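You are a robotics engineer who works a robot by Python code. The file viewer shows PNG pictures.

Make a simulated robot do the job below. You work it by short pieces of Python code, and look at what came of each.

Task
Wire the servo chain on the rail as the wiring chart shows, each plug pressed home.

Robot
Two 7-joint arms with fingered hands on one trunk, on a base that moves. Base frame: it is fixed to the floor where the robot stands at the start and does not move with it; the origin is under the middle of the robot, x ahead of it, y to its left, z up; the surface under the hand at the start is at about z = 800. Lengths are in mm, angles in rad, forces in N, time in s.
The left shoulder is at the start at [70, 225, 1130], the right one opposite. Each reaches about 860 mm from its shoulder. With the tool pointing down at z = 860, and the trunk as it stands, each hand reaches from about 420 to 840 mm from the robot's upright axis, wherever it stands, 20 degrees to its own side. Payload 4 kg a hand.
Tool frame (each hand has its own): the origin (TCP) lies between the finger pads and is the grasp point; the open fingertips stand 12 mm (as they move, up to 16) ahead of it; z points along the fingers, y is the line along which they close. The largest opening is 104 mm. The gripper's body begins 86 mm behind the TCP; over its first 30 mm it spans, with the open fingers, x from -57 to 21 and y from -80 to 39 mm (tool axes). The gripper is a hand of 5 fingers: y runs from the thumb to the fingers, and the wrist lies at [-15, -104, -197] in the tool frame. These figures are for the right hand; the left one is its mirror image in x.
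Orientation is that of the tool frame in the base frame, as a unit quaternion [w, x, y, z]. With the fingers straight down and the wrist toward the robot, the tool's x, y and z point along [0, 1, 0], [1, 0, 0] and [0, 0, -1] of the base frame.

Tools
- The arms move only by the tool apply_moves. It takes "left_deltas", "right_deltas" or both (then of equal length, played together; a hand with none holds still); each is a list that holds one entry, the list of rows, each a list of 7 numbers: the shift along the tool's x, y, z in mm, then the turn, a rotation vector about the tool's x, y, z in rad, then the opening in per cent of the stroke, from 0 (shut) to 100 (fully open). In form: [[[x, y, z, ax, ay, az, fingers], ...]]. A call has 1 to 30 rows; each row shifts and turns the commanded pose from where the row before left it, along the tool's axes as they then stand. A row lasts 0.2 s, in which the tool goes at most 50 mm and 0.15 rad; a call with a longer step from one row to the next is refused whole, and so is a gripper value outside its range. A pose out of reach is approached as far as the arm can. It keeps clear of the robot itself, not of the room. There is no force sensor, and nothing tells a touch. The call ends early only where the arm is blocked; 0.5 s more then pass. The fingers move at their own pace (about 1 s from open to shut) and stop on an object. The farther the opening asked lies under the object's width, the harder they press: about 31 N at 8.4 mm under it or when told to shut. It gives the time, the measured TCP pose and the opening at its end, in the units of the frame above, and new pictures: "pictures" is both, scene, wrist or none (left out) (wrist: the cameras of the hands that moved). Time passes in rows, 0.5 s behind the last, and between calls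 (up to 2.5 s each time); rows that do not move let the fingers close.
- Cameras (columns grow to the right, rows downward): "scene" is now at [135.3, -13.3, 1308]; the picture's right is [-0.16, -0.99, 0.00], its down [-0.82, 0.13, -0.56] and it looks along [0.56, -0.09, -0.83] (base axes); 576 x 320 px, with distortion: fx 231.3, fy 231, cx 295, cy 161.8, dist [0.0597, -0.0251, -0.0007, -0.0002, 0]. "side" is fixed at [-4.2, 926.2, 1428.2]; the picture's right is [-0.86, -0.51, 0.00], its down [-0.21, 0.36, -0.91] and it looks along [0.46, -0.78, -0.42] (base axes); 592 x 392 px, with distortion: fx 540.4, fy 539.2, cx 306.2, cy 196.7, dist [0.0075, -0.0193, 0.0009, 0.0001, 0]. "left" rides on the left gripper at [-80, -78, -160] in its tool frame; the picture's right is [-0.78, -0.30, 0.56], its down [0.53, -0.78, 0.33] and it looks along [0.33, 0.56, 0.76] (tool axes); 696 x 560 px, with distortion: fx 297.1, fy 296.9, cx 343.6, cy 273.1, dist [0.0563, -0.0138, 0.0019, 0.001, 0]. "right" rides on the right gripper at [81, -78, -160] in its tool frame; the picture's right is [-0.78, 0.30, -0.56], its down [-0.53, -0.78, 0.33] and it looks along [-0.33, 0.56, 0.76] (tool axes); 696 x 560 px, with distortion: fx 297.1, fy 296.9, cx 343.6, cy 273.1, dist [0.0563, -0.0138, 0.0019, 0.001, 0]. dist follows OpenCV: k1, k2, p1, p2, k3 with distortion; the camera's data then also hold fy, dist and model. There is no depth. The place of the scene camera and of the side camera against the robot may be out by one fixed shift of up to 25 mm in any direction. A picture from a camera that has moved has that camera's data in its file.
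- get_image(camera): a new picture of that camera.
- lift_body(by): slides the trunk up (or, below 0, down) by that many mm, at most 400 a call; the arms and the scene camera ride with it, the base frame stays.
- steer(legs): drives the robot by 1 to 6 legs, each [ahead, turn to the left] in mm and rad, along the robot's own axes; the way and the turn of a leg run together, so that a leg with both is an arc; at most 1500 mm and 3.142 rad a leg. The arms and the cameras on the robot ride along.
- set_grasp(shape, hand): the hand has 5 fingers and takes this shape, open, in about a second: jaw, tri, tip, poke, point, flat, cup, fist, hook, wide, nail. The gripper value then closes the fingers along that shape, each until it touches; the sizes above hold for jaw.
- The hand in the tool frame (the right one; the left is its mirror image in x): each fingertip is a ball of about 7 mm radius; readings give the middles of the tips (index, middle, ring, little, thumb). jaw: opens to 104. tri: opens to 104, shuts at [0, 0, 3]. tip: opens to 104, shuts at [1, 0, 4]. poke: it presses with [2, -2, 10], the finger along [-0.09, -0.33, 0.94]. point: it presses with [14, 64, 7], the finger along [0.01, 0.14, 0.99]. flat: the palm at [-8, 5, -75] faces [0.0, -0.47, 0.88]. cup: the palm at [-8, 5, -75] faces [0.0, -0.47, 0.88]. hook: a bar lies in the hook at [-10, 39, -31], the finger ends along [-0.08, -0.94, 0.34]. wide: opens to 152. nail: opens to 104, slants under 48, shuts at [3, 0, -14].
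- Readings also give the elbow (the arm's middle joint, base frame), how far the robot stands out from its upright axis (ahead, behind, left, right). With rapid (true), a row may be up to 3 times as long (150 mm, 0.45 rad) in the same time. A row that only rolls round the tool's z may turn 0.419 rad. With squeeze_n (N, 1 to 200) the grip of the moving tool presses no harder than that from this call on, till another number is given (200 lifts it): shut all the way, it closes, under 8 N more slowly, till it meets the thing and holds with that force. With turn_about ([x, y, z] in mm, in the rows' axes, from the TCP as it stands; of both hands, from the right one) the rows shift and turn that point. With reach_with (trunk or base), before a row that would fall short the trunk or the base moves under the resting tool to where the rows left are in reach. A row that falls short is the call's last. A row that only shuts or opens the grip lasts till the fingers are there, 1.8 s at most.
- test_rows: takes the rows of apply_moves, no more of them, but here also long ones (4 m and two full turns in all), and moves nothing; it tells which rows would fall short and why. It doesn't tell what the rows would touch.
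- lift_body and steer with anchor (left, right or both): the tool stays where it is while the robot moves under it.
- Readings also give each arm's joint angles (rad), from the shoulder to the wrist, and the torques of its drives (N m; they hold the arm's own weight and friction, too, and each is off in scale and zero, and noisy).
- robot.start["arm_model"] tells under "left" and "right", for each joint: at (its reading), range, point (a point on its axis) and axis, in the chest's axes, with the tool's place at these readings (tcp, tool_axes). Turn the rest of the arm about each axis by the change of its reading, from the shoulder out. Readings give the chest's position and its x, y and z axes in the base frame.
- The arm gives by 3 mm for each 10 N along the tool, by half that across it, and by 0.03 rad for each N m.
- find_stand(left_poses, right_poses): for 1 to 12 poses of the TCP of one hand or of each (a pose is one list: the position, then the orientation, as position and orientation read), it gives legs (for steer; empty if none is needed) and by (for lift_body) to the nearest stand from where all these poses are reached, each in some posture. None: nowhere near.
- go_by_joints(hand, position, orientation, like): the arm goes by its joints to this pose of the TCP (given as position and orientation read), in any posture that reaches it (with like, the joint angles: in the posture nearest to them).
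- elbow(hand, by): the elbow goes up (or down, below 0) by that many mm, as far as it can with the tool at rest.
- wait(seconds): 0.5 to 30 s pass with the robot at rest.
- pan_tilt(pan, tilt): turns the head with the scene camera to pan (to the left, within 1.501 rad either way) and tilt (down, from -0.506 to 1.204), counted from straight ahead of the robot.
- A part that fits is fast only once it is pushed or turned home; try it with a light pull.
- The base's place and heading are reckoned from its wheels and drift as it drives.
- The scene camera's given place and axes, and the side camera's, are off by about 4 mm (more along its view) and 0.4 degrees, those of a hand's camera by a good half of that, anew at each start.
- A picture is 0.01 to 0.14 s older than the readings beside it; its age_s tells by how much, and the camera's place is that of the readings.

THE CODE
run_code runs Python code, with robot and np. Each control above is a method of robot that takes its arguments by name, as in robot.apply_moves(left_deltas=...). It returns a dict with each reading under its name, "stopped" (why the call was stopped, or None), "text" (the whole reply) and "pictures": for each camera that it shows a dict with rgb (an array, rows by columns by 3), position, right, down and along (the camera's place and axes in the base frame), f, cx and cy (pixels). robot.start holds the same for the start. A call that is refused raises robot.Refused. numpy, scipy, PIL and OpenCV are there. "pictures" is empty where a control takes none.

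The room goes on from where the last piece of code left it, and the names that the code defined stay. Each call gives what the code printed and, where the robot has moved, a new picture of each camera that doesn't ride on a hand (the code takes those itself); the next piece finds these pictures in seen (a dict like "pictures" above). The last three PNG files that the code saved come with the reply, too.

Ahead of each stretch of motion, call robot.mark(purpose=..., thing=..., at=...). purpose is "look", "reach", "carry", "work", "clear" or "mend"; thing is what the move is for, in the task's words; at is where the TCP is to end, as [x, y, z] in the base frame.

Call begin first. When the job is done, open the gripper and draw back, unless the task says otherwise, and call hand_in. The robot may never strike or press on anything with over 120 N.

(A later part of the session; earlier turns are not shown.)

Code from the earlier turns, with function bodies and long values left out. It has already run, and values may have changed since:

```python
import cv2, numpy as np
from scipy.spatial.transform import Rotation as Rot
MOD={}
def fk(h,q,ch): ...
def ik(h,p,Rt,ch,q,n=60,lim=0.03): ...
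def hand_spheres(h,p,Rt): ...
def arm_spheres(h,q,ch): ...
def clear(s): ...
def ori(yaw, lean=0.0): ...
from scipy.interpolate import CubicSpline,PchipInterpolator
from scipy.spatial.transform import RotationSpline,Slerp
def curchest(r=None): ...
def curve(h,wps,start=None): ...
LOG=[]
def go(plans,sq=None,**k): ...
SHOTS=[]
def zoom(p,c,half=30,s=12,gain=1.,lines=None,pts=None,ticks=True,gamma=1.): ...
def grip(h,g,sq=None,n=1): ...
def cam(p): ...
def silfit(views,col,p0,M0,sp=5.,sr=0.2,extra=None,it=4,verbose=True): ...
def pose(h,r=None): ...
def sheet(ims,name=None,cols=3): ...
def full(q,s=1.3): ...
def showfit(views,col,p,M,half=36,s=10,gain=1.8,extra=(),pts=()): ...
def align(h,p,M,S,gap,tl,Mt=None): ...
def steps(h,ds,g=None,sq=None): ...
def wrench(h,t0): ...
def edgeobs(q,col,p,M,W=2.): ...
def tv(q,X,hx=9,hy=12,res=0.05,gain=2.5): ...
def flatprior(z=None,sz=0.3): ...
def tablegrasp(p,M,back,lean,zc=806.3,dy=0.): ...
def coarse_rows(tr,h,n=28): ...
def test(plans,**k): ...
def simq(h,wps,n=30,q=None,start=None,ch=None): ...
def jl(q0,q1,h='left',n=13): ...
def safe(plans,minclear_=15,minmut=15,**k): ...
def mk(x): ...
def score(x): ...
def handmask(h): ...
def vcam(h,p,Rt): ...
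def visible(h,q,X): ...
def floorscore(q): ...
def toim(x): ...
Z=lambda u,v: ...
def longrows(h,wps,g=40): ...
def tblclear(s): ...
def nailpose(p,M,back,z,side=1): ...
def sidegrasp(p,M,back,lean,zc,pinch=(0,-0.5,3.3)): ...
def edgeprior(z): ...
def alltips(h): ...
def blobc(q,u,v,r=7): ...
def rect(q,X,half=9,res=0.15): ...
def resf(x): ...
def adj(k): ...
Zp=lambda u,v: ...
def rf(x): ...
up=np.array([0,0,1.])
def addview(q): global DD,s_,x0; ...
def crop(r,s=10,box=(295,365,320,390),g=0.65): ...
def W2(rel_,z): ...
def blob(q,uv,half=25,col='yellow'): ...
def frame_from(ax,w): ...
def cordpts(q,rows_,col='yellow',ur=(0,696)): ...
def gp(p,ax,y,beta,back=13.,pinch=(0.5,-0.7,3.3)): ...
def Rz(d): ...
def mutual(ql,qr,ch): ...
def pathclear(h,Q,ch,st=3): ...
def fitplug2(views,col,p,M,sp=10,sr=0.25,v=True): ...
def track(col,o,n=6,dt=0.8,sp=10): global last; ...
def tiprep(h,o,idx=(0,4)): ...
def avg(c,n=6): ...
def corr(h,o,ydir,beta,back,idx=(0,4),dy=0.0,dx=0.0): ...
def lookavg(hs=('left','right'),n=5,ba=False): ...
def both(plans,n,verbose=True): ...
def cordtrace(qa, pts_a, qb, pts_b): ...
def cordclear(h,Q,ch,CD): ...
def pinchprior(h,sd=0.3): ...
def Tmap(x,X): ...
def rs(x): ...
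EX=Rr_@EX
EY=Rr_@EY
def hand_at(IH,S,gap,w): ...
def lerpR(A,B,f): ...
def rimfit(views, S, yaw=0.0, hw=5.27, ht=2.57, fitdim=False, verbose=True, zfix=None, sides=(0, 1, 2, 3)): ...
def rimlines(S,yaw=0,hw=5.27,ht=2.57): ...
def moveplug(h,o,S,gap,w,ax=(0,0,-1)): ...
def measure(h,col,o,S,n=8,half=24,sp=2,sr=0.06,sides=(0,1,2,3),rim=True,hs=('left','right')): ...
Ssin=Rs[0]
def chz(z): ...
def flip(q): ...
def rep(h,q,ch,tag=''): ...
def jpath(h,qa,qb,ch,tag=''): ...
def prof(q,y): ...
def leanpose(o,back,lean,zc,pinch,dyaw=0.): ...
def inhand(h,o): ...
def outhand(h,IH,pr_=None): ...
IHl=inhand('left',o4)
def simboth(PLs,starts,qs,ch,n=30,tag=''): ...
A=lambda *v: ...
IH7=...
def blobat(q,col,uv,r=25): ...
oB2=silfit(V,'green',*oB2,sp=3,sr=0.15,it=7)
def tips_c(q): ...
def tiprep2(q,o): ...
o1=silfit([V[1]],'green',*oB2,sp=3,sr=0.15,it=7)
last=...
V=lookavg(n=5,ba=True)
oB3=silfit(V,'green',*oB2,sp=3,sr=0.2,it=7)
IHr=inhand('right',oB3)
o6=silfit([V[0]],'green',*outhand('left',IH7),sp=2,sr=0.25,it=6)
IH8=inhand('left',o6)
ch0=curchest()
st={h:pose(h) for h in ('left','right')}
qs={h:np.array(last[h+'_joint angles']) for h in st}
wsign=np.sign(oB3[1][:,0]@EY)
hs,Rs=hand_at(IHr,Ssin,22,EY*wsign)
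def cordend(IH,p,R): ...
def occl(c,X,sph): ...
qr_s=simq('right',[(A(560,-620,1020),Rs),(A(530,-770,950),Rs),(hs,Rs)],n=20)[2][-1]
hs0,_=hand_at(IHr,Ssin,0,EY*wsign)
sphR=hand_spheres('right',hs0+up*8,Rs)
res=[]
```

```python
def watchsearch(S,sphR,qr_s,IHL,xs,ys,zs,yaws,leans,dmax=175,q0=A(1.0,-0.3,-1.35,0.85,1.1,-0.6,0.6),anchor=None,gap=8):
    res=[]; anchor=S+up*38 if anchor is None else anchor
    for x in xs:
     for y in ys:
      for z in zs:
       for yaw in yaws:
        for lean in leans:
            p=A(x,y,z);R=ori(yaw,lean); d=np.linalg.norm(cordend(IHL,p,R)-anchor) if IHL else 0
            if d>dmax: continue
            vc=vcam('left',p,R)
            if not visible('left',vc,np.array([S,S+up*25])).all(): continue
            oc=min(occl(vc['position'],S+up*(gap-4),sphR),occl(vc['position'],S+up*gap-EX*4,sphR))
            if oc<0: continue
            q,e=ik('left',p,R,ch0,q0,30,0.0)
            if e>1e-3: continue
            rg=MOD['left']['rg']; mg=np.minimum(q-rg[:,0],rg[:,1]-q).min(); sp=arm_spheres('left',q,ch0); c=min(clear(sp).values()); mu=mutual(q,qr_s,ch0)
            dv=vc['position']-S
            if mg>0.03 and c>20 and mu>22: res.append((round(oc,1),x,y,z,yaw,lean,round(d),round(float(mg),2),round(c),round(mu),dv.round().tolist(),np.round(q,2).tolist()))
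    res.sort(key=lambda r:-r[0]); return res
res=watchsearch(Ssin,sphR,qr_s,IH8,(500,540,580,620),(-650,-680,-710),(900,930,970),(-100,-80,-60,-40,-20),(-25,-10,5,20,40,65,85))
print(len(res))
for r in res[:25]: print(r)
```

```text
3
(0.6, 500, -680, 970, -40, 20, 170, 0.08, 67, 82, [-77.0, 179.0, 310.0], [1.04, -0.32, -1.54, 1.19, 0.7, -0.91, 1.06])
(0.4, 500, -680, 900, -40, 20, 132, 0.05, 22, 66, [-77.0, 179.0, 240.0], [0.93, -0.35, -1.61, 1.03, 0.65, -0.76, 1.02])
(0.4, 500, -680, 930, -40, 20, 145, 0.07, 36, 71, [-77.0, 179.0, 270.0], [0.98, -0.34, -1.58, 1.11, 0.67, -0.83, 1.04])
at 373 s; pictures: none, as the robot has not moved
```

```python
def simcord(PLs,starts,qs,ch,IHs,n=30,fixed=None):
    rows=None
    C={h:curve(h,w,starts[h]) for h,w in PLs.items()}; dm=np.max([c[3] for c in C.values()],0); t=np.r_[0,np.cumsum(dm)]/dm.sum(); s=np.linspace(0,1,n)
    TR={h:(PchipInterpolator(t,np.array(c[0]))(s),(RotationSpline if len(c[1])>2 else Slerp)(t,Rot.from_matrix(np.array(c[1])))(s).as_matrix()) for h,c in C.items()}
    q={h:np.array(qs[h]) for h in qs}; mu=[];dd=[];cl={h:(1e9,'') for h in TR};mg={h:9 for h in TR};er=0
    for i in range(n):
        for h in TR:
            q[h],e=ik(h,TR[h][0][i],TR[h][1][i],ch,q[h],20,0.0); er=max(er,e); c=clear(arm_spheres(h,q[h],ch)); k=min(c,key=c.get); cl[h]=min(cl[h],(round(c[k]),k,i)); rg=MOD[h]['rg']; mg[h]=min(mg[h],np.minimum(q[h]-rg[:,0],rg[:,1]-q[h]).min())
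        mu.append(mutual(q['left'],q['right'],ch)); E=[cordend(IHs[h],*fk(h,q[h],ch)[:2]) for h in IHs]+([fixed] if fixed is not None else [])
        dd.append(np.linalg.norm(E[0]-E[1]))
    print('ikerr %.4f'%er,'mutual',np.round(mu[::2]).astype(int).tolist(),'\n cord',np.round(dd[::2]).astype(int).tolist(),round(dd[-1]))
    for h in TR: print('  ',h,cl[h],'mg %.2f'%mg[h],np.round(q[h],2).tolist())
    return {h:fk(h,q[h],ch)[:2] for h in q},q
Rr0=st['right'][1]
P2={'left':[(A(585,-455,1240),ori(-85,-5),0),(A(560,-510,1160),ori(-75,2),0),(A(530,-600,1065),ori(-60,10),0)],
    'right':[(A(548,-520,1095),Rs,0),(A(553,-635,1075),Rs,0),(A(545,-740,1015),Rs,0)]}
s,q=simcord(P2,st,qs,ch0,{'left':IH8,'right':IHr})
vc=vcam('left',*s['left']); Bp=outhand('right',IHr,s['right'])[0]; print(vc['position']-Bp,visible('left',vc,Bp),occl(vc['position'],Bp-up*4,hand_spheres('right',*s['right'])))
P3={'left':[(A(515,-650,1000),ori(-48,16),0),(A(505,-680,945),ori(-40,20),0)],'right':[(hs+A(15,22,70),Rs,0),(hs-up*10,Rs,0)]}
s,q=simcord(P3,s,q,ch0,{'left':IH8,'right':IHr},n=16)
```

```text
ikerr 0.0002 mutual [26, 30, 34, 44, 54, 55, 55, 57, 59, 60, 62, 64, 65, 66, 65] 
 cord [185, 169, 157, 150, 151, 151, 150, 148, 147, 147, 148, 149, 149, 148, 146] 144
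   left (126, 'chart', 29) mg 0.29 [1.29, -0.11, -1.46, 1.47, 1.08, -1.04, 0.61]
   right (101, 'wallR', 25) mg 0.60 [1.49, 1.17, -1.81, 1.32, -0.85, 1.41, 1.7]
[-93.8 191.3 238.9] [ True] 1.2505932863126414
ikerr 0.0000 mutual [64, 67, 70, 72, 73, 75, 76, 77] 
 cord [144, 145, 145, 144, 143, 143, 144, 145] 146
   left (50, 'chart', 15) mg 0.07 [1.01, -0.33, -1.57, 1.13, 0.7, -0.85, 1.04]
   right (53, 'wallR', 15) mg 0.60 [1.14, 1.03, -1.84, 0.85, -0.71, 1.36, 1.23]
at 373 s; pictures: none, as the robot has not moved
```

```python
P2={'left':[(A(585,-455,1240),ori(-85,-5),0),(A(555,-510,1160),ori(-78,0),0),(A(515,-605,1055),ori(-62,6),0)],
    'right':[(A(548,-520,1095),Rs,0),(A(555,-635,1080),Rs,0),(A(555,-740,1035),Rs,0)]}
s,q=simcord(P2,st,qs,ch0,{'left':IH8,'right':IHr})
vc=vcam('left',*s['left']); Bp=outhand('right',IHr,s['right'])[0]; print(vc['position']-Bp,visible('left',vc,Bp),occl(vc['position'],Bp-up*4,hand_spheres('right',*s['right'])))
robot.mark(purpose='carry',thing='green cable to SHOULDER IN',at=[float(v) for v in hs])
grip('right',0,sq=13)
ok=safe(P2,speed=0.5)
V=lookavg(n=5,ba=True); oB4=silfit(V,'green',*outhand('right',IHr),sp=3,sr=0.2,it=7); tiprep2(V[1],oB4)
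IHr2=inhand('right',oB4); print(IHr2[0],np.degrees(Rot.from_matrix(IHr2[1]@IHr[1].T).as_rotvec()),last['left_opening'],last['right_opening'])
sheet(showfit(V,'green',*oB4,half=24,s=14,gain=1.7)+[zoom(q,oB4[0],half=24,s=14,gain=1.9) for q in V],'a.png',cols=2)
sheet([full(V[0],1.1),full(V[1],1.1)],'b.png',cols=2)
```

```text
ikerr 0.0001 mutual [26, 30, 35, 45, 54, 54, 55, 57, 58, 60, 61, 63, 65, 63, 61] 
 cord [185, 169, 156, 150, 151, 151, 149, 147, 146, 147, 148, 148, 148, 147, 145] 144
   left (108, 'chart', 29) mg 0.26 [1.29, -0.14, -1.49, 1.49, 1.01, -1.06, 0.64]
   right (103, 'wallR', 23) mg 0.56 [1.52, 1.15, -1.79, 1.3, -0.85, 1.45, 1.73]
[-127.9  184.4  204.9] [ True] 4.168355072289122
right opening 9.0 [0.9, 9.9, 3.8] [0.6, -13.5, 1.9] [541.8, -441.5, 1057.1]
rows 19 ikerr 0.0002 mutual 26
  left clear (108, 'chart', 19) low 1044 q [1.29, -0.14, -1.5, 1.49, 1.01, -1.06, 0.64] elbow [ 529.2 -185.9 1228.1]
  right clear (103, 'wallR', 14) low 1024 q [1.52, 1.15, -1.79, 1.3, -0.85, 1.45, 1.73] elbow [ 305.  -843.7 1303.8]
left err [-0.7  2.  -0.5] [0.29, 0.01, -0.49]
right err [ 1.5 -1.6 -1. ] [-0.2, -0.02, 0.2]
left [514.1, -603.3, 1054.2] open 10.9 q [1.337, -0.138, -1.55, 1.494, 1.045, -1.019, 0.661] elb [532.3, -184.5, 1245.2]
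right [557.1, -740.6, 1034.7] open 8.2 q [1.518, 1.147, -1.794, 1.299, -0.853, 1.45, 1.721] elb [305.6, -843.2, 1304.8]
Traceback (most recent call last):
  File "code217", line 9, in <module>
    V=lookavg(n=5,ba=True); oB4=silfit(V,'green',*outhand('right',IHr),sp=3,sr=0.2,it=7); tiprep2(V[1],oB4)
                                ~~~~~~^^^^^^^^^^^^^^^^^^^^^^^^^^^^^^^^^^^^^^^^^^^^^^^^^^
  File "code29", line 48, in silfit
    E=[edgeobs(q,col,p,M) for q in views];E=[(q,*map(np.array,zip(*e))) for q,e in zip(views,E) if e]
       ~~~~~~~^^^^^^^^^^^
  File "code59", line 20, in edgeobs
    if occl(q,M@X+p):continue
       ~~~~^^^^^^^^^
TypeError: occl() missing 1 required positional argument: 'sph'
at 378 s; pictures: scene, side
```

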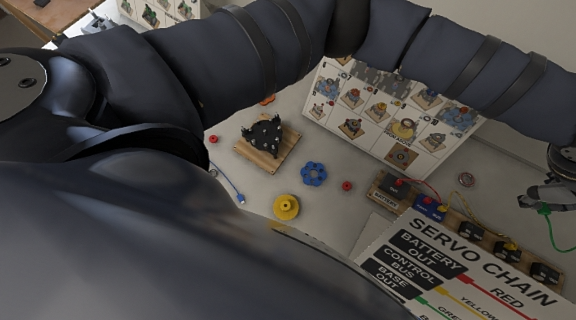

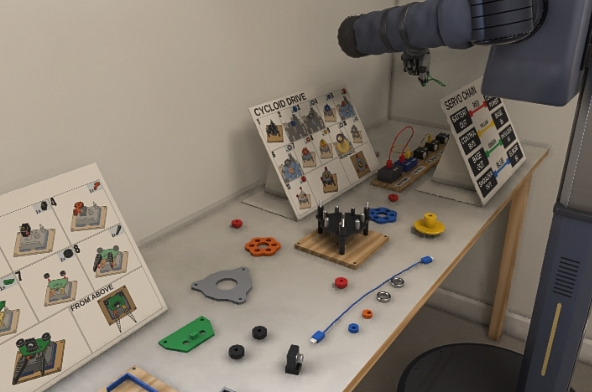

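```python
import linecache
losclear=occl
import ast
def restore(k,nm):
    src=''.join(linecache.cache[k][2]); t=ast.parse(src)
    for nd in t.body:
        if isinstance(nd,ast.FunctionDef) and nd.name==nm: return ast.get_source_segment(src,nd)
s_=restore('code59','occl'); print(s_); exec(s_,globals())
print(restore('code34','inhand'))
exec(restore('code214','watchsearch') or '',globals()) if False else None
for k in linecache.cache:
    if k.startswith('code') and len(linecache.cache[k])>2 and 'def watchsearch' in ''.join(linecache.cache[k][2]) and 'restore(' not in ''.join(linecache.cache[k][2]):
        exec(restore(k,'watchsearch').replace('occl(','losclear('),globals())
oB4=silfit(V,'green',*outhand('right',IHr),sp=3,sr=0.2,it=7); tiprep2(V[1],oB4)
IHr2=inhand('right',oB4); print(IHr2[0],np.degrees(Rot.from_matrix(IHr2[1]@IHr[1].T).as_rotvec()),last['left_opening'],last['right_opening'])
sheet(showfit(V,'green',*oB4,half=24,s=14,gain=1.7)+[zoom(q,oB4[0],half=24,s=14,gain=1.9) for q in V],'a.png',cols=2)
sheet([full(V[0],1.1),full(V[1],1.1)],'b.png',cols=2)
```

```text
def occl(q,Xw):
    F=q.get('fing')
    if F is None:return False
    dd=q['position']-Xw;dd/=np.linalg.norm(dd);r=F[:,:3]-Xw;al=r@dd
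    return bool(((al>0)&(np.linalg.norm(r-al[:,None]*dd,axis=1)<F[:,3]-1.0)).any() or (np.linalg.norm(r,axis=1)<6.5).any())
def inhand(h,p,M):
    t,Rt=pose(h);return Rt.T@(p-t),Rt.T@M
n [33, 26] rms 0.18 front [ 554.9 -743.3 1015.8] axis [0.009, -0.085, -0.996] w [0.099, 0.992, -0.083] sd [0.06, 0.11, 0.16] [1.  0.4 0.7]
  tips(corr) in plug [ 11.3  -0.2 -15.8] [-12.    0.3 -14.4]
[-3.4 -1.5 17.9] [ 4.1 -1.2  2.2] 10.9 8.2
at 378 s; pictures: a.png, b.png
```

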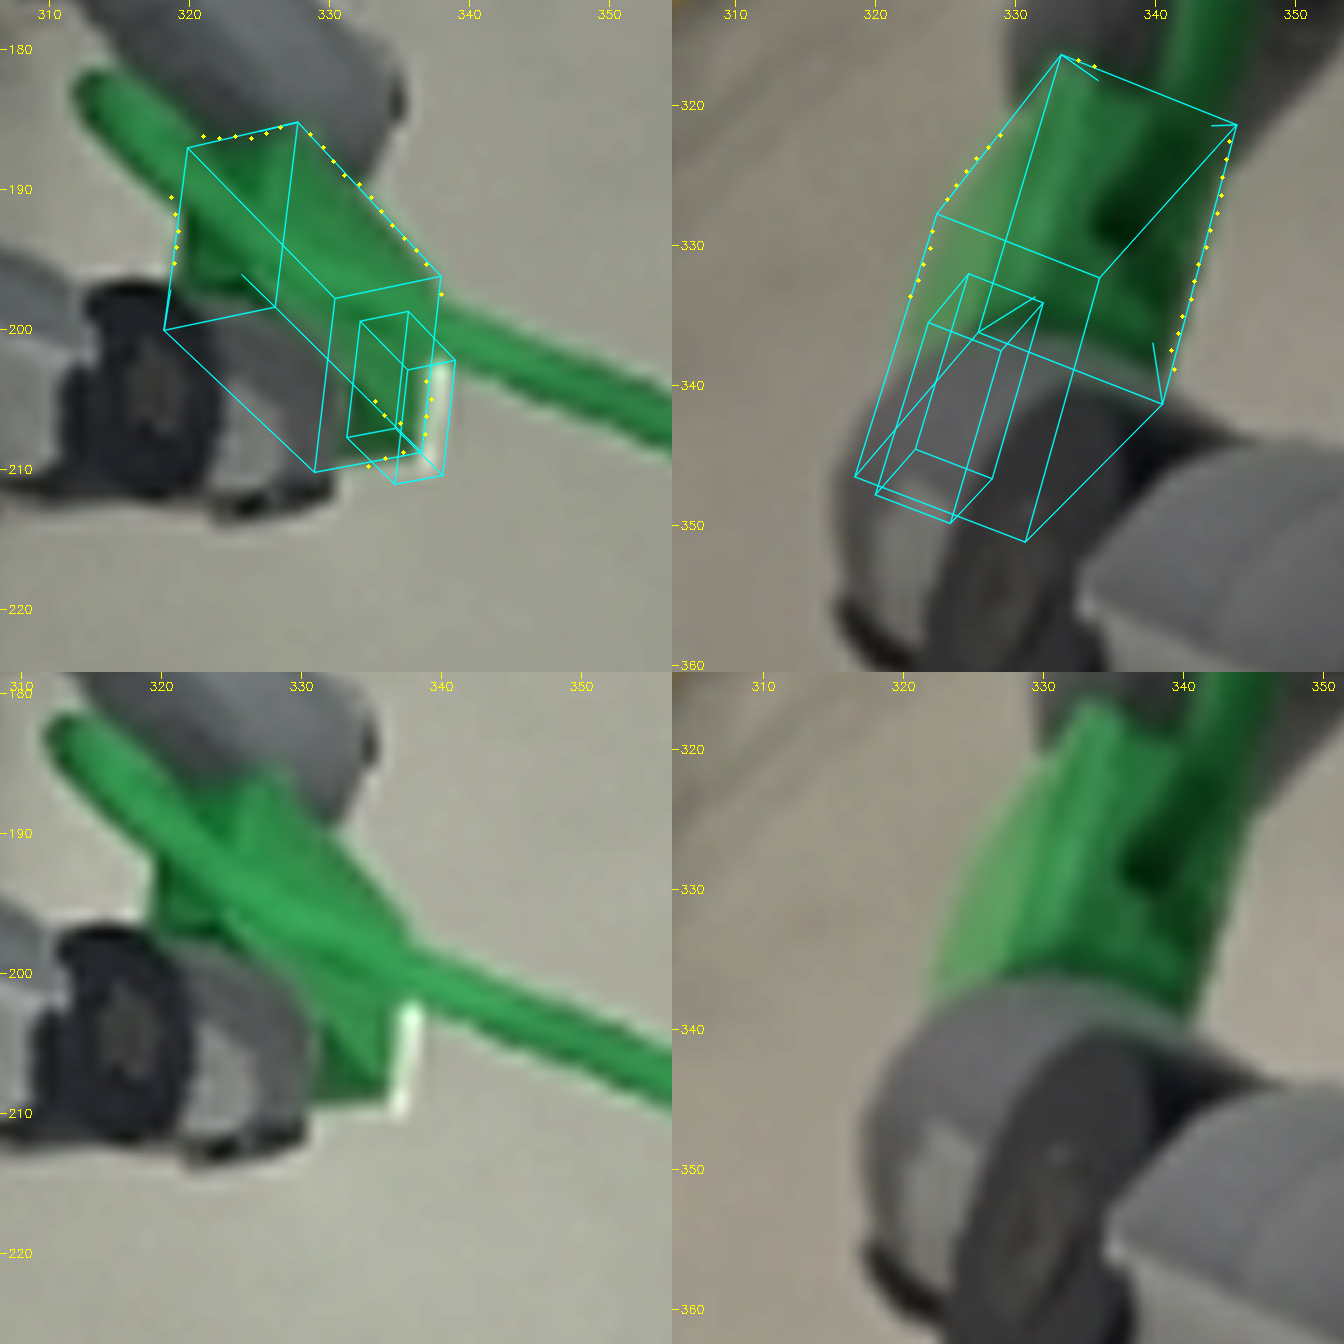

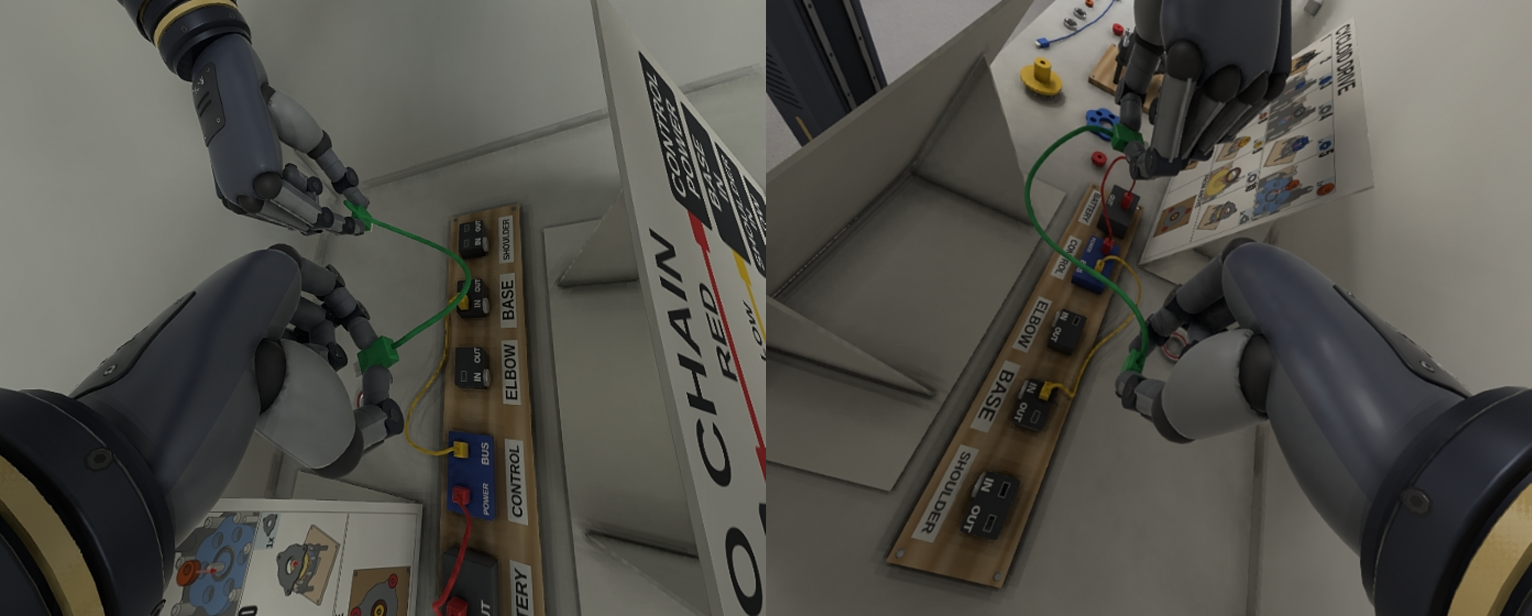

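```python
st={h:pose(h) for h in ('left','right')}; qs={h:np.array(last[h+'_joint angles']) for h in st}
hs,Rs=hand_at(IHr2,Ssin,12.5,EY*wsign)
P3={'left':[(A(510,-650,1000),ori(-48,16),0),(A(505,-682,945),ori(-40,20),0)],'right':[(hs+A(10,16,60),Rs,0),(hs,Rs,0)]}
s,q=simcord(P3,st,qs,ch0,{'left':IH8,'right':IHr2},n=16)
robot.mark(purpose='carry',thing='green cable to SHOULDER IN',at=[float(v) for v in hs])
ok=safe(P3,speed=0.45)
oB5,Sm,V=measure('right','green',outhand('right',IHr2),Ssin,rim=False); tiprep2(V[1],oB5)
IHr3=inhand('right',oB5); print(IHr3[0],np.degrees(Rot.from_matrix(IHr3[1]@IHr2[1].T).as_rotvec()),last['left_opening'],last['right_opening'])
sheet([full(V[0],1.1),full(V[1],1.1)],'b.png',cols=2)
```

```text
ikerr 0.0002 mutual [63, 72, 79, 84, 89, 91, 91, 85] 
 cord [144, 148, 152, 155, 157, 157, 154, 148] 144
   left (50, 'chart', 15) mg 0.06 [1.05, -0.34, -1.61, 1.12, 0.73, -0.82, 1.07]
   right (38, 'wallR', 15) mg 0.51 [1.09, 0.96, -1.81, 0.68, -0.65, 1.5, 1.14]
rows 12 ikerr 0.0002 mutual 63
  left clear (50, 'chart', 12) low 934 q [1.04, -0.34, -1.62, 1.11, 0.72, -0.82, 1.07] elbow [ 475.6 -242.5 1163.7]
  right clear (38, 'wallR', 12) low 856 q [1.09, 0.96, -1.81, 0.68, -0.65, 1.49, 1.13] elbow [ 338.1 -811.5 1217.9]
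NOT MOVED left hand would fall short: row 11, 12 (row 11: the arm would meet the robot's body; short by 4.0 mm and 0.017 rad; the last pose is in reach with the trunk moved by -50.0 mm; with reach_with the robot looks for a place from which the rows are in reach)
n [33, 26] rms 0.17 front [ 554.9 -743.3 1016. ] axis [0.006, -0.088, -0.996] w [0.11, 0.99, -0.087] sd [0.06, 0.11, 0.16] [0.9 0.3 0.7]
tip end - socket: x 41.61 y 78.45 z 172.38 | tilt x 0.7 y -5.0 | yaw -1.6 | gap 178.85
  tip in plug [ 10.4   0.2 -15.3]
  tip in plug [-12.9   1.  -13.9]
  tips(corr) in plug [ 11.2  -0.3 -15.7] [-12.1   0.5 -14.2]
[-3.3 -1.4 17.8] [0.  0.1 0.7] 10.9 8.2
at 378 s; pictures: scene, side, fit.png, b.png
```

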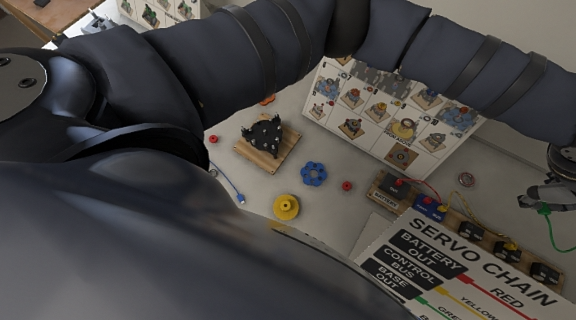

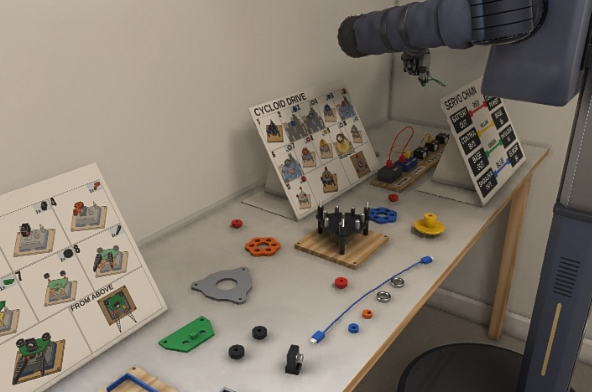

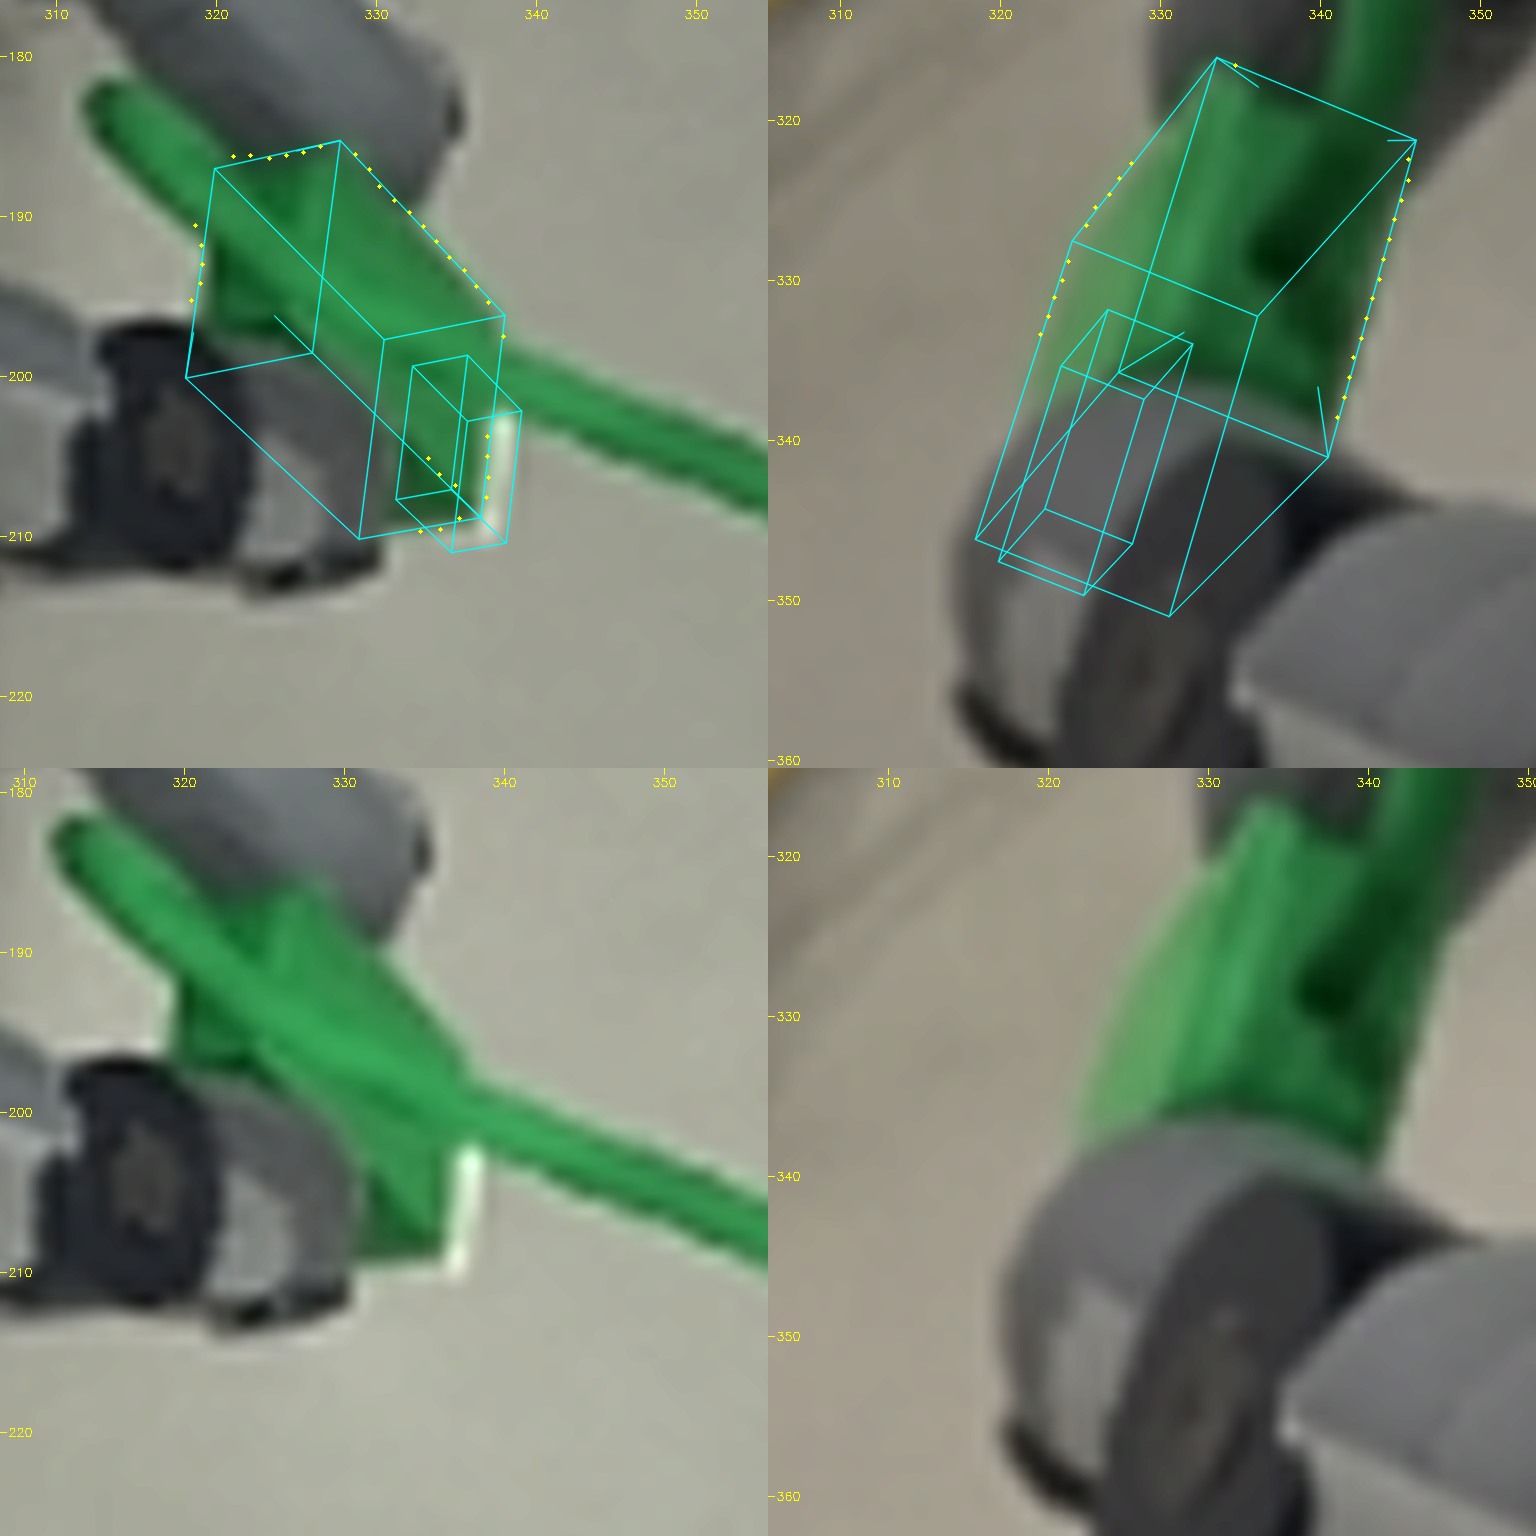

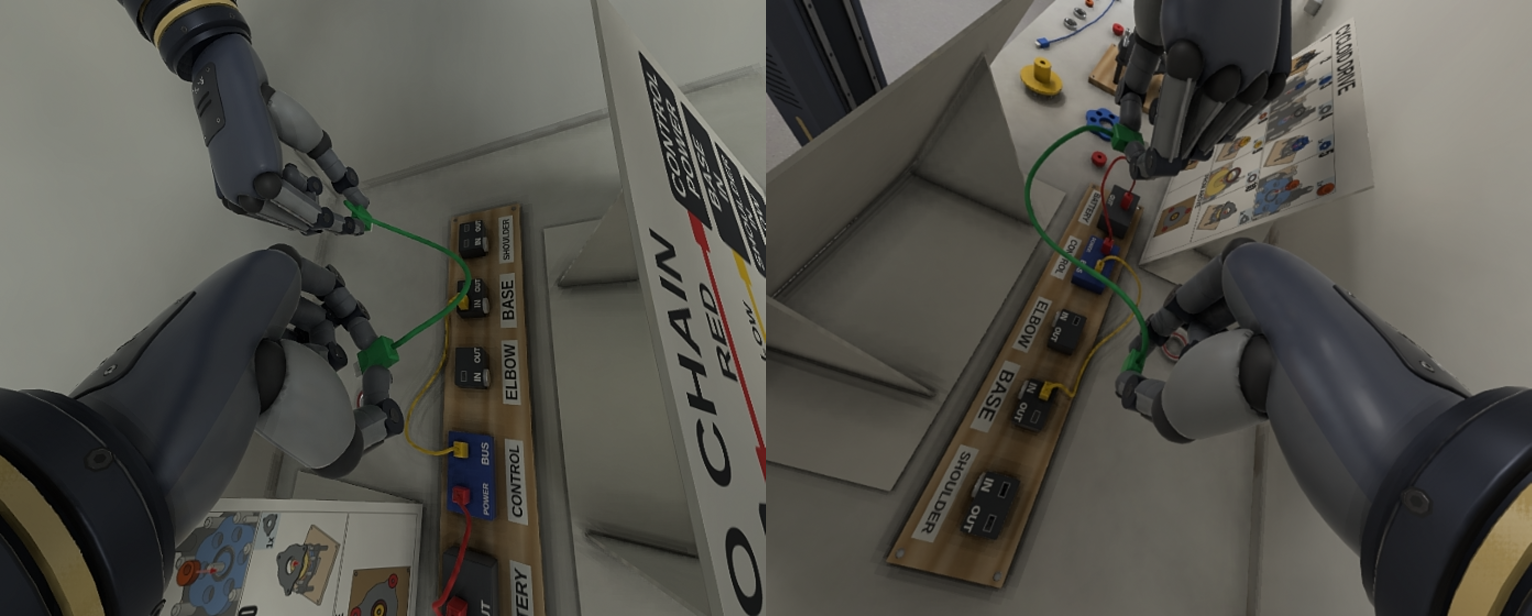

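```python
hs,Rs=hand_at(IHr3,Ssin,12.5,EY*wsign)
P3={'left':[(A(510,-640,1005),ori(-48,15),0),(A(505,-668,958),ori(-36,19),0)],'right':[(hs+A(10,16,60),Rs,0),(hs,Rs,0)]}
s,q=simcord(P3,st,qs,ch0,{'left':IH8,'right':IHr3},n=16)
ok=safe(P3,speed=0.45)
if ok:
    oB5,Sm,V=measure('right','green',outhand('right',IHr3),Ssin,rim=False); tiprep2(V[1],oB5)
    IHr4=inhand('right',oB5); print(IHr4[0],np.degrees(Rot.from_matrix(IHr4[1]@IHr3[1].T).as_rotvec()),last['left_opening'],last['right_opening'])
    sheet([full(V[0],1.1),full(V[1],1.1)],'b.png',cols=2)
```

```text
ikerr 0.0002 mutual [63, 74, 84, 92, 98, 103, 104, 102] 
 cord [144, 150, 156, 162, 166, 168, 167, 164] 161
   left (57, 'chart', 15) mg 0.10 [1.06, -0.3, -1.61, 1.23, 0.65, -0.92, 1.2]
   right (37, 'wallR', 15) mg 0.50 [1.09, 0.95, -1.81, 0.67, -0.65, 1.51, 1.12]
rows 12 ikerr 0.0002 mutual 63
  left clear (57, 'chart', 12) low 947 q [1.06, -0.3, -1.61, 1.23, 0.64, -0.92, 1.2] elbow [ 483.5 -230.9 1165.4]
  right clear (37, 'wallR', 12) low 856 q [1.09, 0.95, -1.81, 0.67, -0.65, 1.5, 1.12] elbow [ 339.2 -810.6 1217.1]
left err [-0.4 -0.9 -1.1] [0.21, -0.04, 0.31]
right err [0.8 2.7 0.1] [0.09, 0.1, -0.19]
left [505.4, -668.6, 956.2] open 10.9 q [1.066, -0.302, -1.616, 1.225, 0.648, -0.923, 1.213] elb [483.4, -231.5, 1164.8]
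right [509.2, -815.9, 867.5] open 7.4 q [1.082, 0.958, -1.778, 0.688, -0.67, 1.501, 1.138] elb [337.8, -812.3, 1216.9]
n [17, 25] rms 0.2 front [ 503.2 -818.9  849.6] axis [-0.077, -0.033, -0.997] w [0.332, 0.941, -0.056] sd [0.08, 0.15, 0.29] [1.2 0.5 0.9]
tip end - socket: x -4.13 y -0.91 z 5.98 | tilt x -4.2 y -2.2 | yaw -14.5 | gap 12.46
  tip in plug [ 12.    0.5 -15.8]
  tip in plug [-11.5   1.9 -15.3]
  tips(corr) in plug [ 11.   -0.1 -15.4] [-12.6   1.3 -15. ]
[ 0.6 -5.  18.9] [-1.2  2.8 15. ] 10.9 7.4
at 381 s; pictures: scene, side, fit.png, b.png
```

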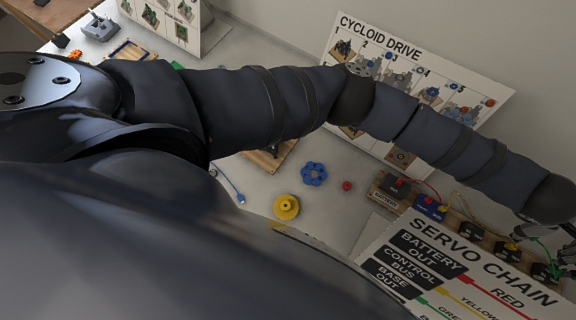

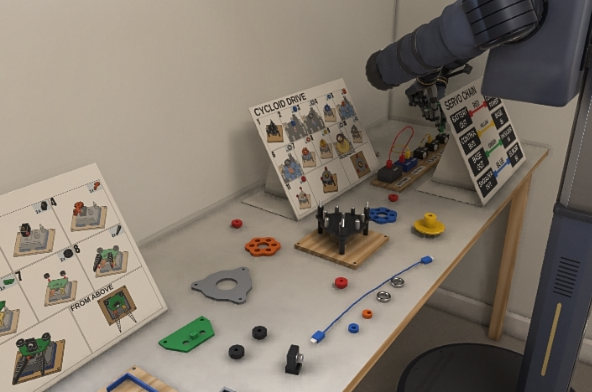

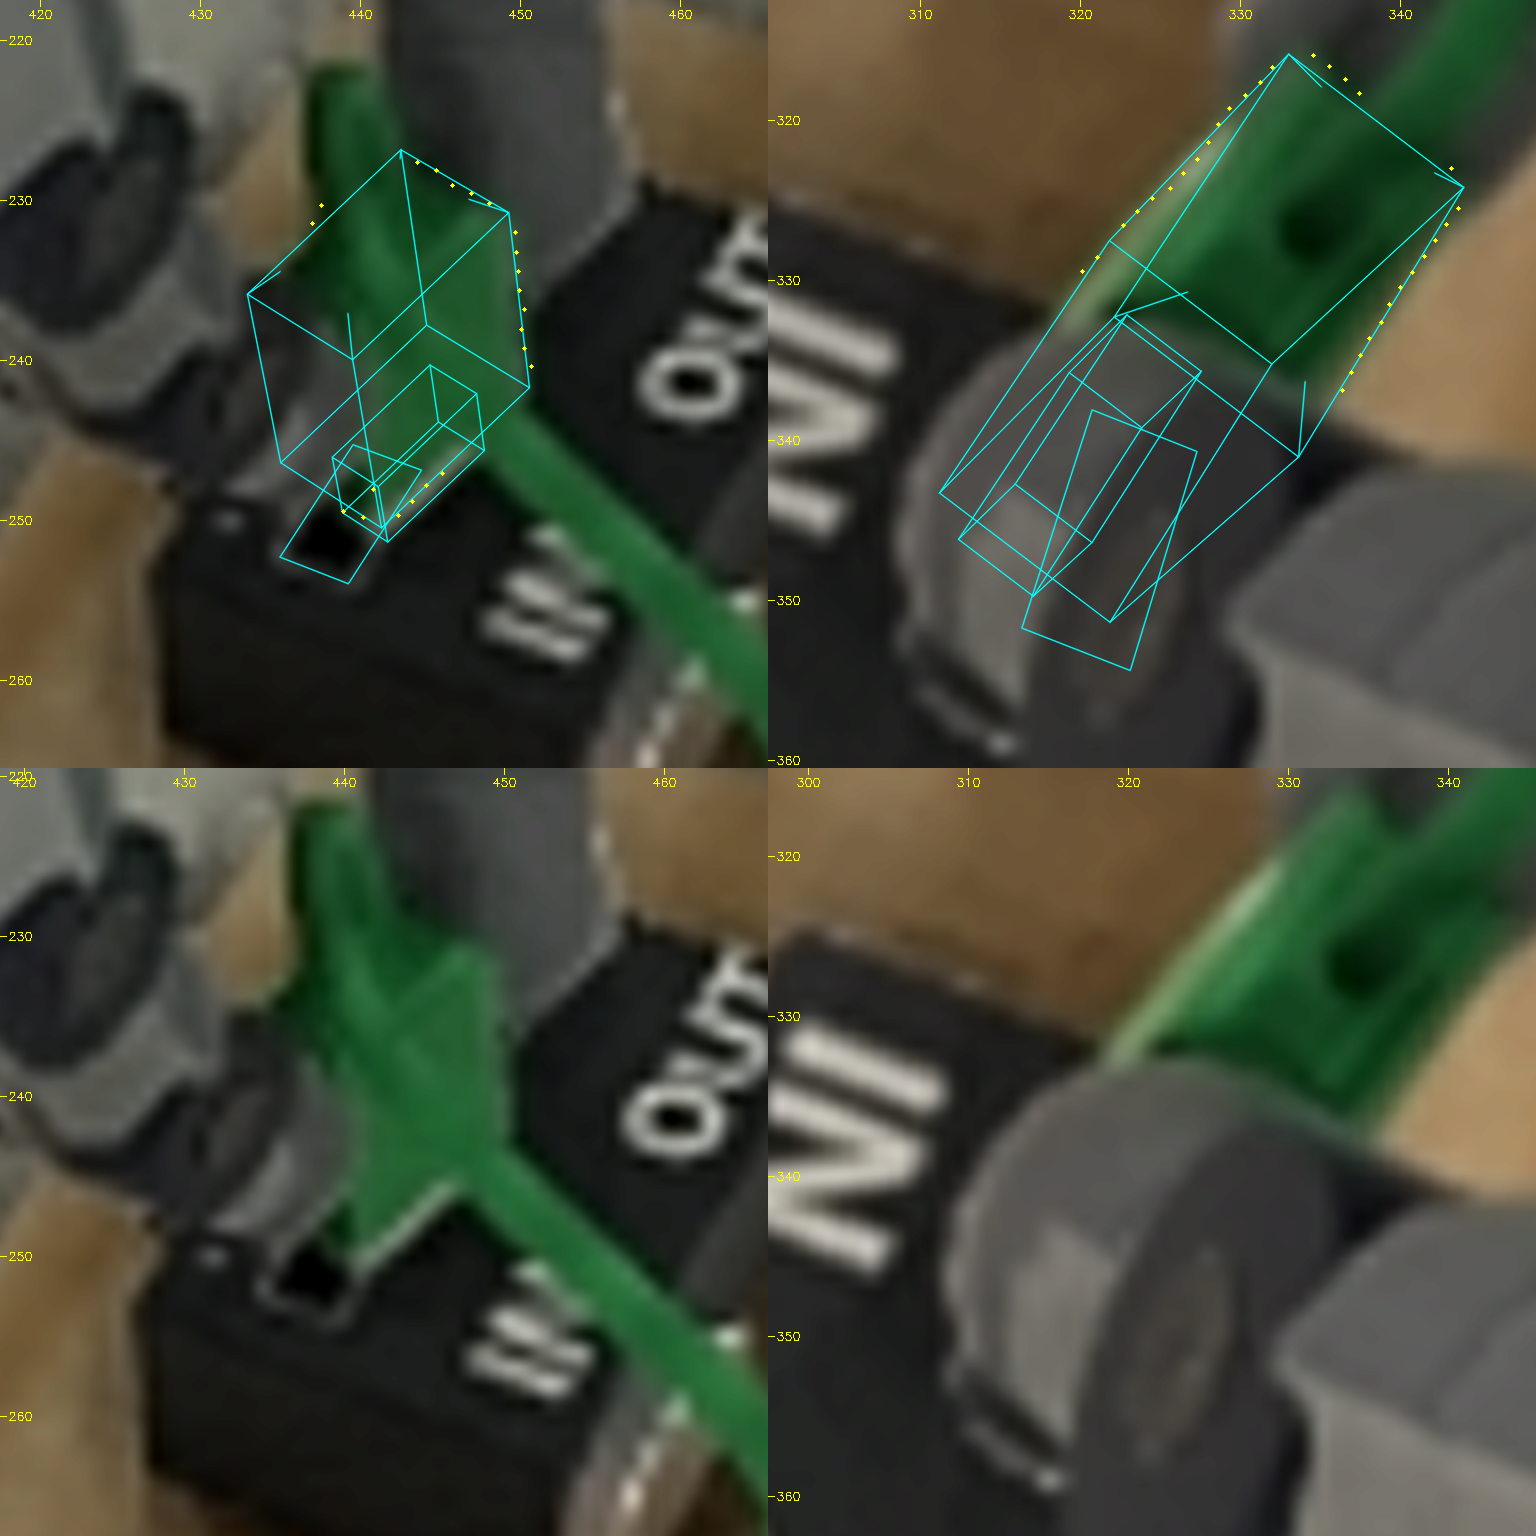

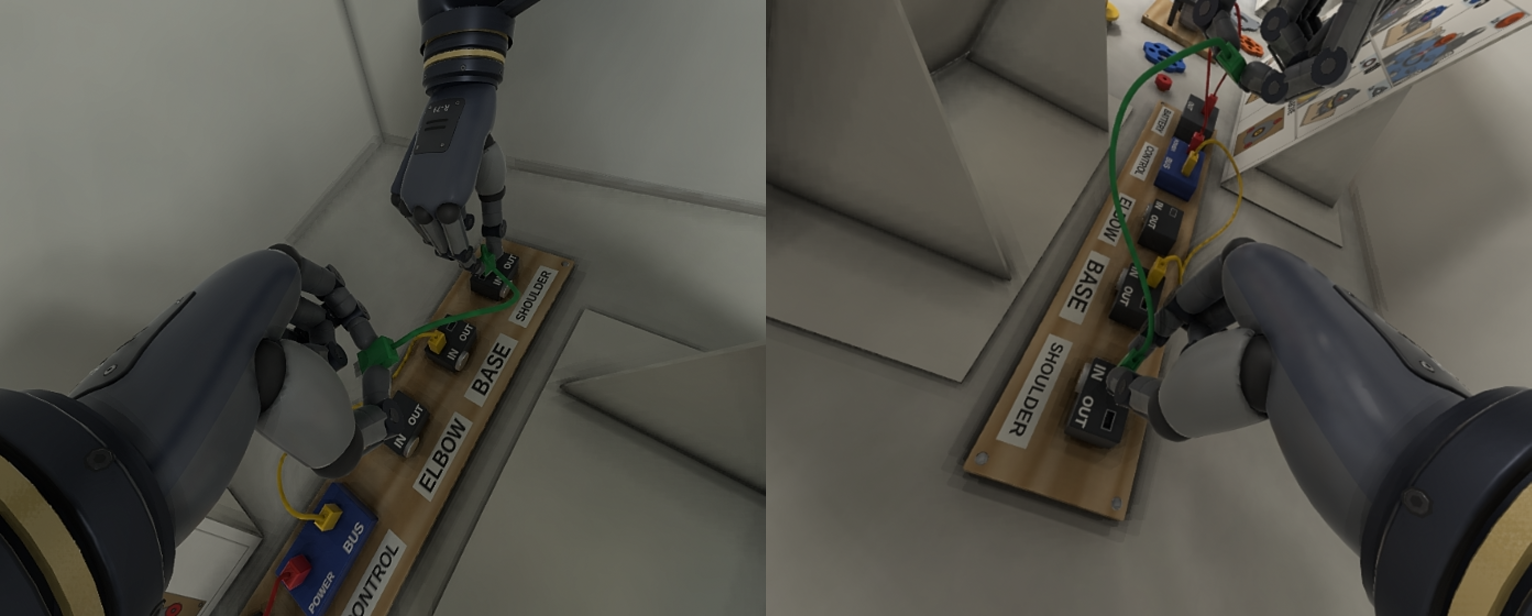

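```python
for r in LOG[-5:]: print(r['clock'],r['right_opening'],r['right_fingertips'])
print(last['right_fingertips'])
V2=lookavg(n=6,ba=True); o_=silfit(V2,'green',*oB5,sp=2,sr=0.1,it=7); tiprep2(V2[1],o_)
```

```text
370.7 30.1 [[0.5, 23.4, 4.2], [-8.5, -4.0, -47.4], [-24.9, -6.6, -56.7], [-37.5, -8.8, -61.6], [0.3, -24.2, 2.8]]
373.3 9.6 [[2.0, 8.8, 3.8], [-7.7, -2.2, -56.7], [-25.1, -6.1, -63.5], [-35.5, -6.9, -69.1], [0.5, -15.0, 2.9]]
374.0 9.0 [[0.9, 9.9, 3.8], [-7.8, -2.5, -57.9], [-25.1, -4.7, -65.4], [-36.8, -5.6, -69.9], [0.6, -13.5, 1.9]]
378.2 8.2 [[0.9, 9.9, 3.8], [-7.8, -2.5, -57.9], [-25.1, -4.7, -65.4], [-36.8, -5.6, -69.9], [-0.6, -13.4, 3.4]]
381.0 7.4 [[0.5, 8.2, 4.1], [-7.8, -2.5, -57.9], [-25.1, -4.7, -65.4], [-36.8, -5.6, -69.9], [4.7, -15.0, 3.0]]
[[0.5, 8.2, 4.1], [-7.8, -2.5, -57.9], [-25.1, -4.7, -65.4], [-36.8, -5.6, -69.9], [4.7, -15.0, 3.0]]
n [21, 31] rms 0.21 front [ 503.2 -818.3  849.9] axis [-0.086, -0.02, -0.996] w [0.372, 0.927, -0.05] sd [0.07, 0.11, 0.17] [1.  0.5 0.8]
  tips(corr) in plug [ 10.6  -0.5 -15. ] [-12.8   1.9 -14.8]
at 381 s; pictures: none, as the robot has not moved
```

```python
def fixplug(h,o,V,S,gap,w=None,dx=-0.3,dy=0.0,ax=(0,0,-1)):
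    # move so that the plug (measured in the corrected camera frame) gets to the target
    w=EY if w is None else w
    p,R=pose(h); q=V[0 if h=='left' else -1]; raw=dict(SHOTS[q['id']]); raw.pop('d',None); q0=cam(raw)
    Dq=np.column_stack([q['right'],q['down'],q['along']])@np.column_stack([q0['right'],q0['down'],q0['along']]).T
    pc=q['position']+Dq@(p-q0['position'])
    M=o[1]; Mt=frame_from(ax,w*np.sign(M[:,0]@w)); D=Mt@M.T
    return p+(np.array(S)+EX*dx+EY*dy+up*gap+D@(pc-o[0])-pc),D@R
om=silfit(V+V2,'green',*o_,sp=2,sr=0.1,it=7)
pg,Rg=fixplug('right',om,V2,Ssin,11.0)
print(pg-pose('right')[0],np.degrees(Rot.from_matrix(Rg@pose('right')[1].T).as_rotvec()))
robot.mark(purpose='work',thing='green plug into SHOULDER IN',at=[float(v) for v in pg-up*11])
ok=safe({'right':[(pg,Rg,0)]},sq=9,speed=0.4) if False else None
tr=test({'right':[(pg,Rg,0)]},speed=0.4)
go({'right':[(pg,Rg,0)]},sq=9,speed=0.4); print(last['right_fingertips'])
IHm=inhand('right',om) if False else None
og=(Ssin+up*11-EX*0.3,frame_from([0,0,-1],EY*wsign))
oB6,Sm,V=measure('right','green',og,Ssin,rim=False,sr=0.15); tiprep2(V[1],oB6)
```

```text
n [21, 32, 21, 31] rms 0.21 front [ 503.1 -818.5  850. ] axis [-0.091, -0.032, -0.995] w [0.372, 0.926, -0.063] sd [0.05, 0.08, 0.12] [0.7 0.4 0.6]
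[ 1.3  0.5 -1.4] [ 2.6 -4.9 17.2]
rows 7 ikerr 0.0002 mutual 94
  right clear (40, 'wallR', 0) low 854 q [1.1, 0.89, -1.79, 0.62, -0.75, 1.61, 0.87] elbow [ 354.9 -800.3 1209.9]
every row is in reach
right err [-1.3 -1.7 -0.1] [0.17, 0.13, -0.24]
right [510.5, -816.5, 868.0] open 8.0 q [1.091, 0.887, -1.785, 0.606, -0.756, 1.621, 0.864] elb [355.8, -796.8, 1209.9]
[[1.1, 10.1, 4.9], [-7.8, -2.5, -57.9], [-25.1, -4.7, -65.4], [-36.8, -5.6, -69.9], [2.3, -14.0, 3.2]]
n [4, 30] rms 0.13 front [ 507.4 -818.   848.5] axis [0.006, 0.063, -0.998] w [-0.088, 0.994, 0.063] sd [0.09, 0.41, 0.67] [1.8 0.5 0.9]
tip end - socket: x 0.49 y 1.00 z 4.86 | tilt x 0.0 y 3.7 | yaw 9.8 | gap 11.34
  tip in plug [ 12.1  -0.8 -13.7]
  tip in plug [-12.    0.7 -14.5]
  tips(corr) in plug [ 12.5  -1.  -13.5] [-11.7   0.5 -14.3]
at 383 s; pictures: scene, side, fit.png
```

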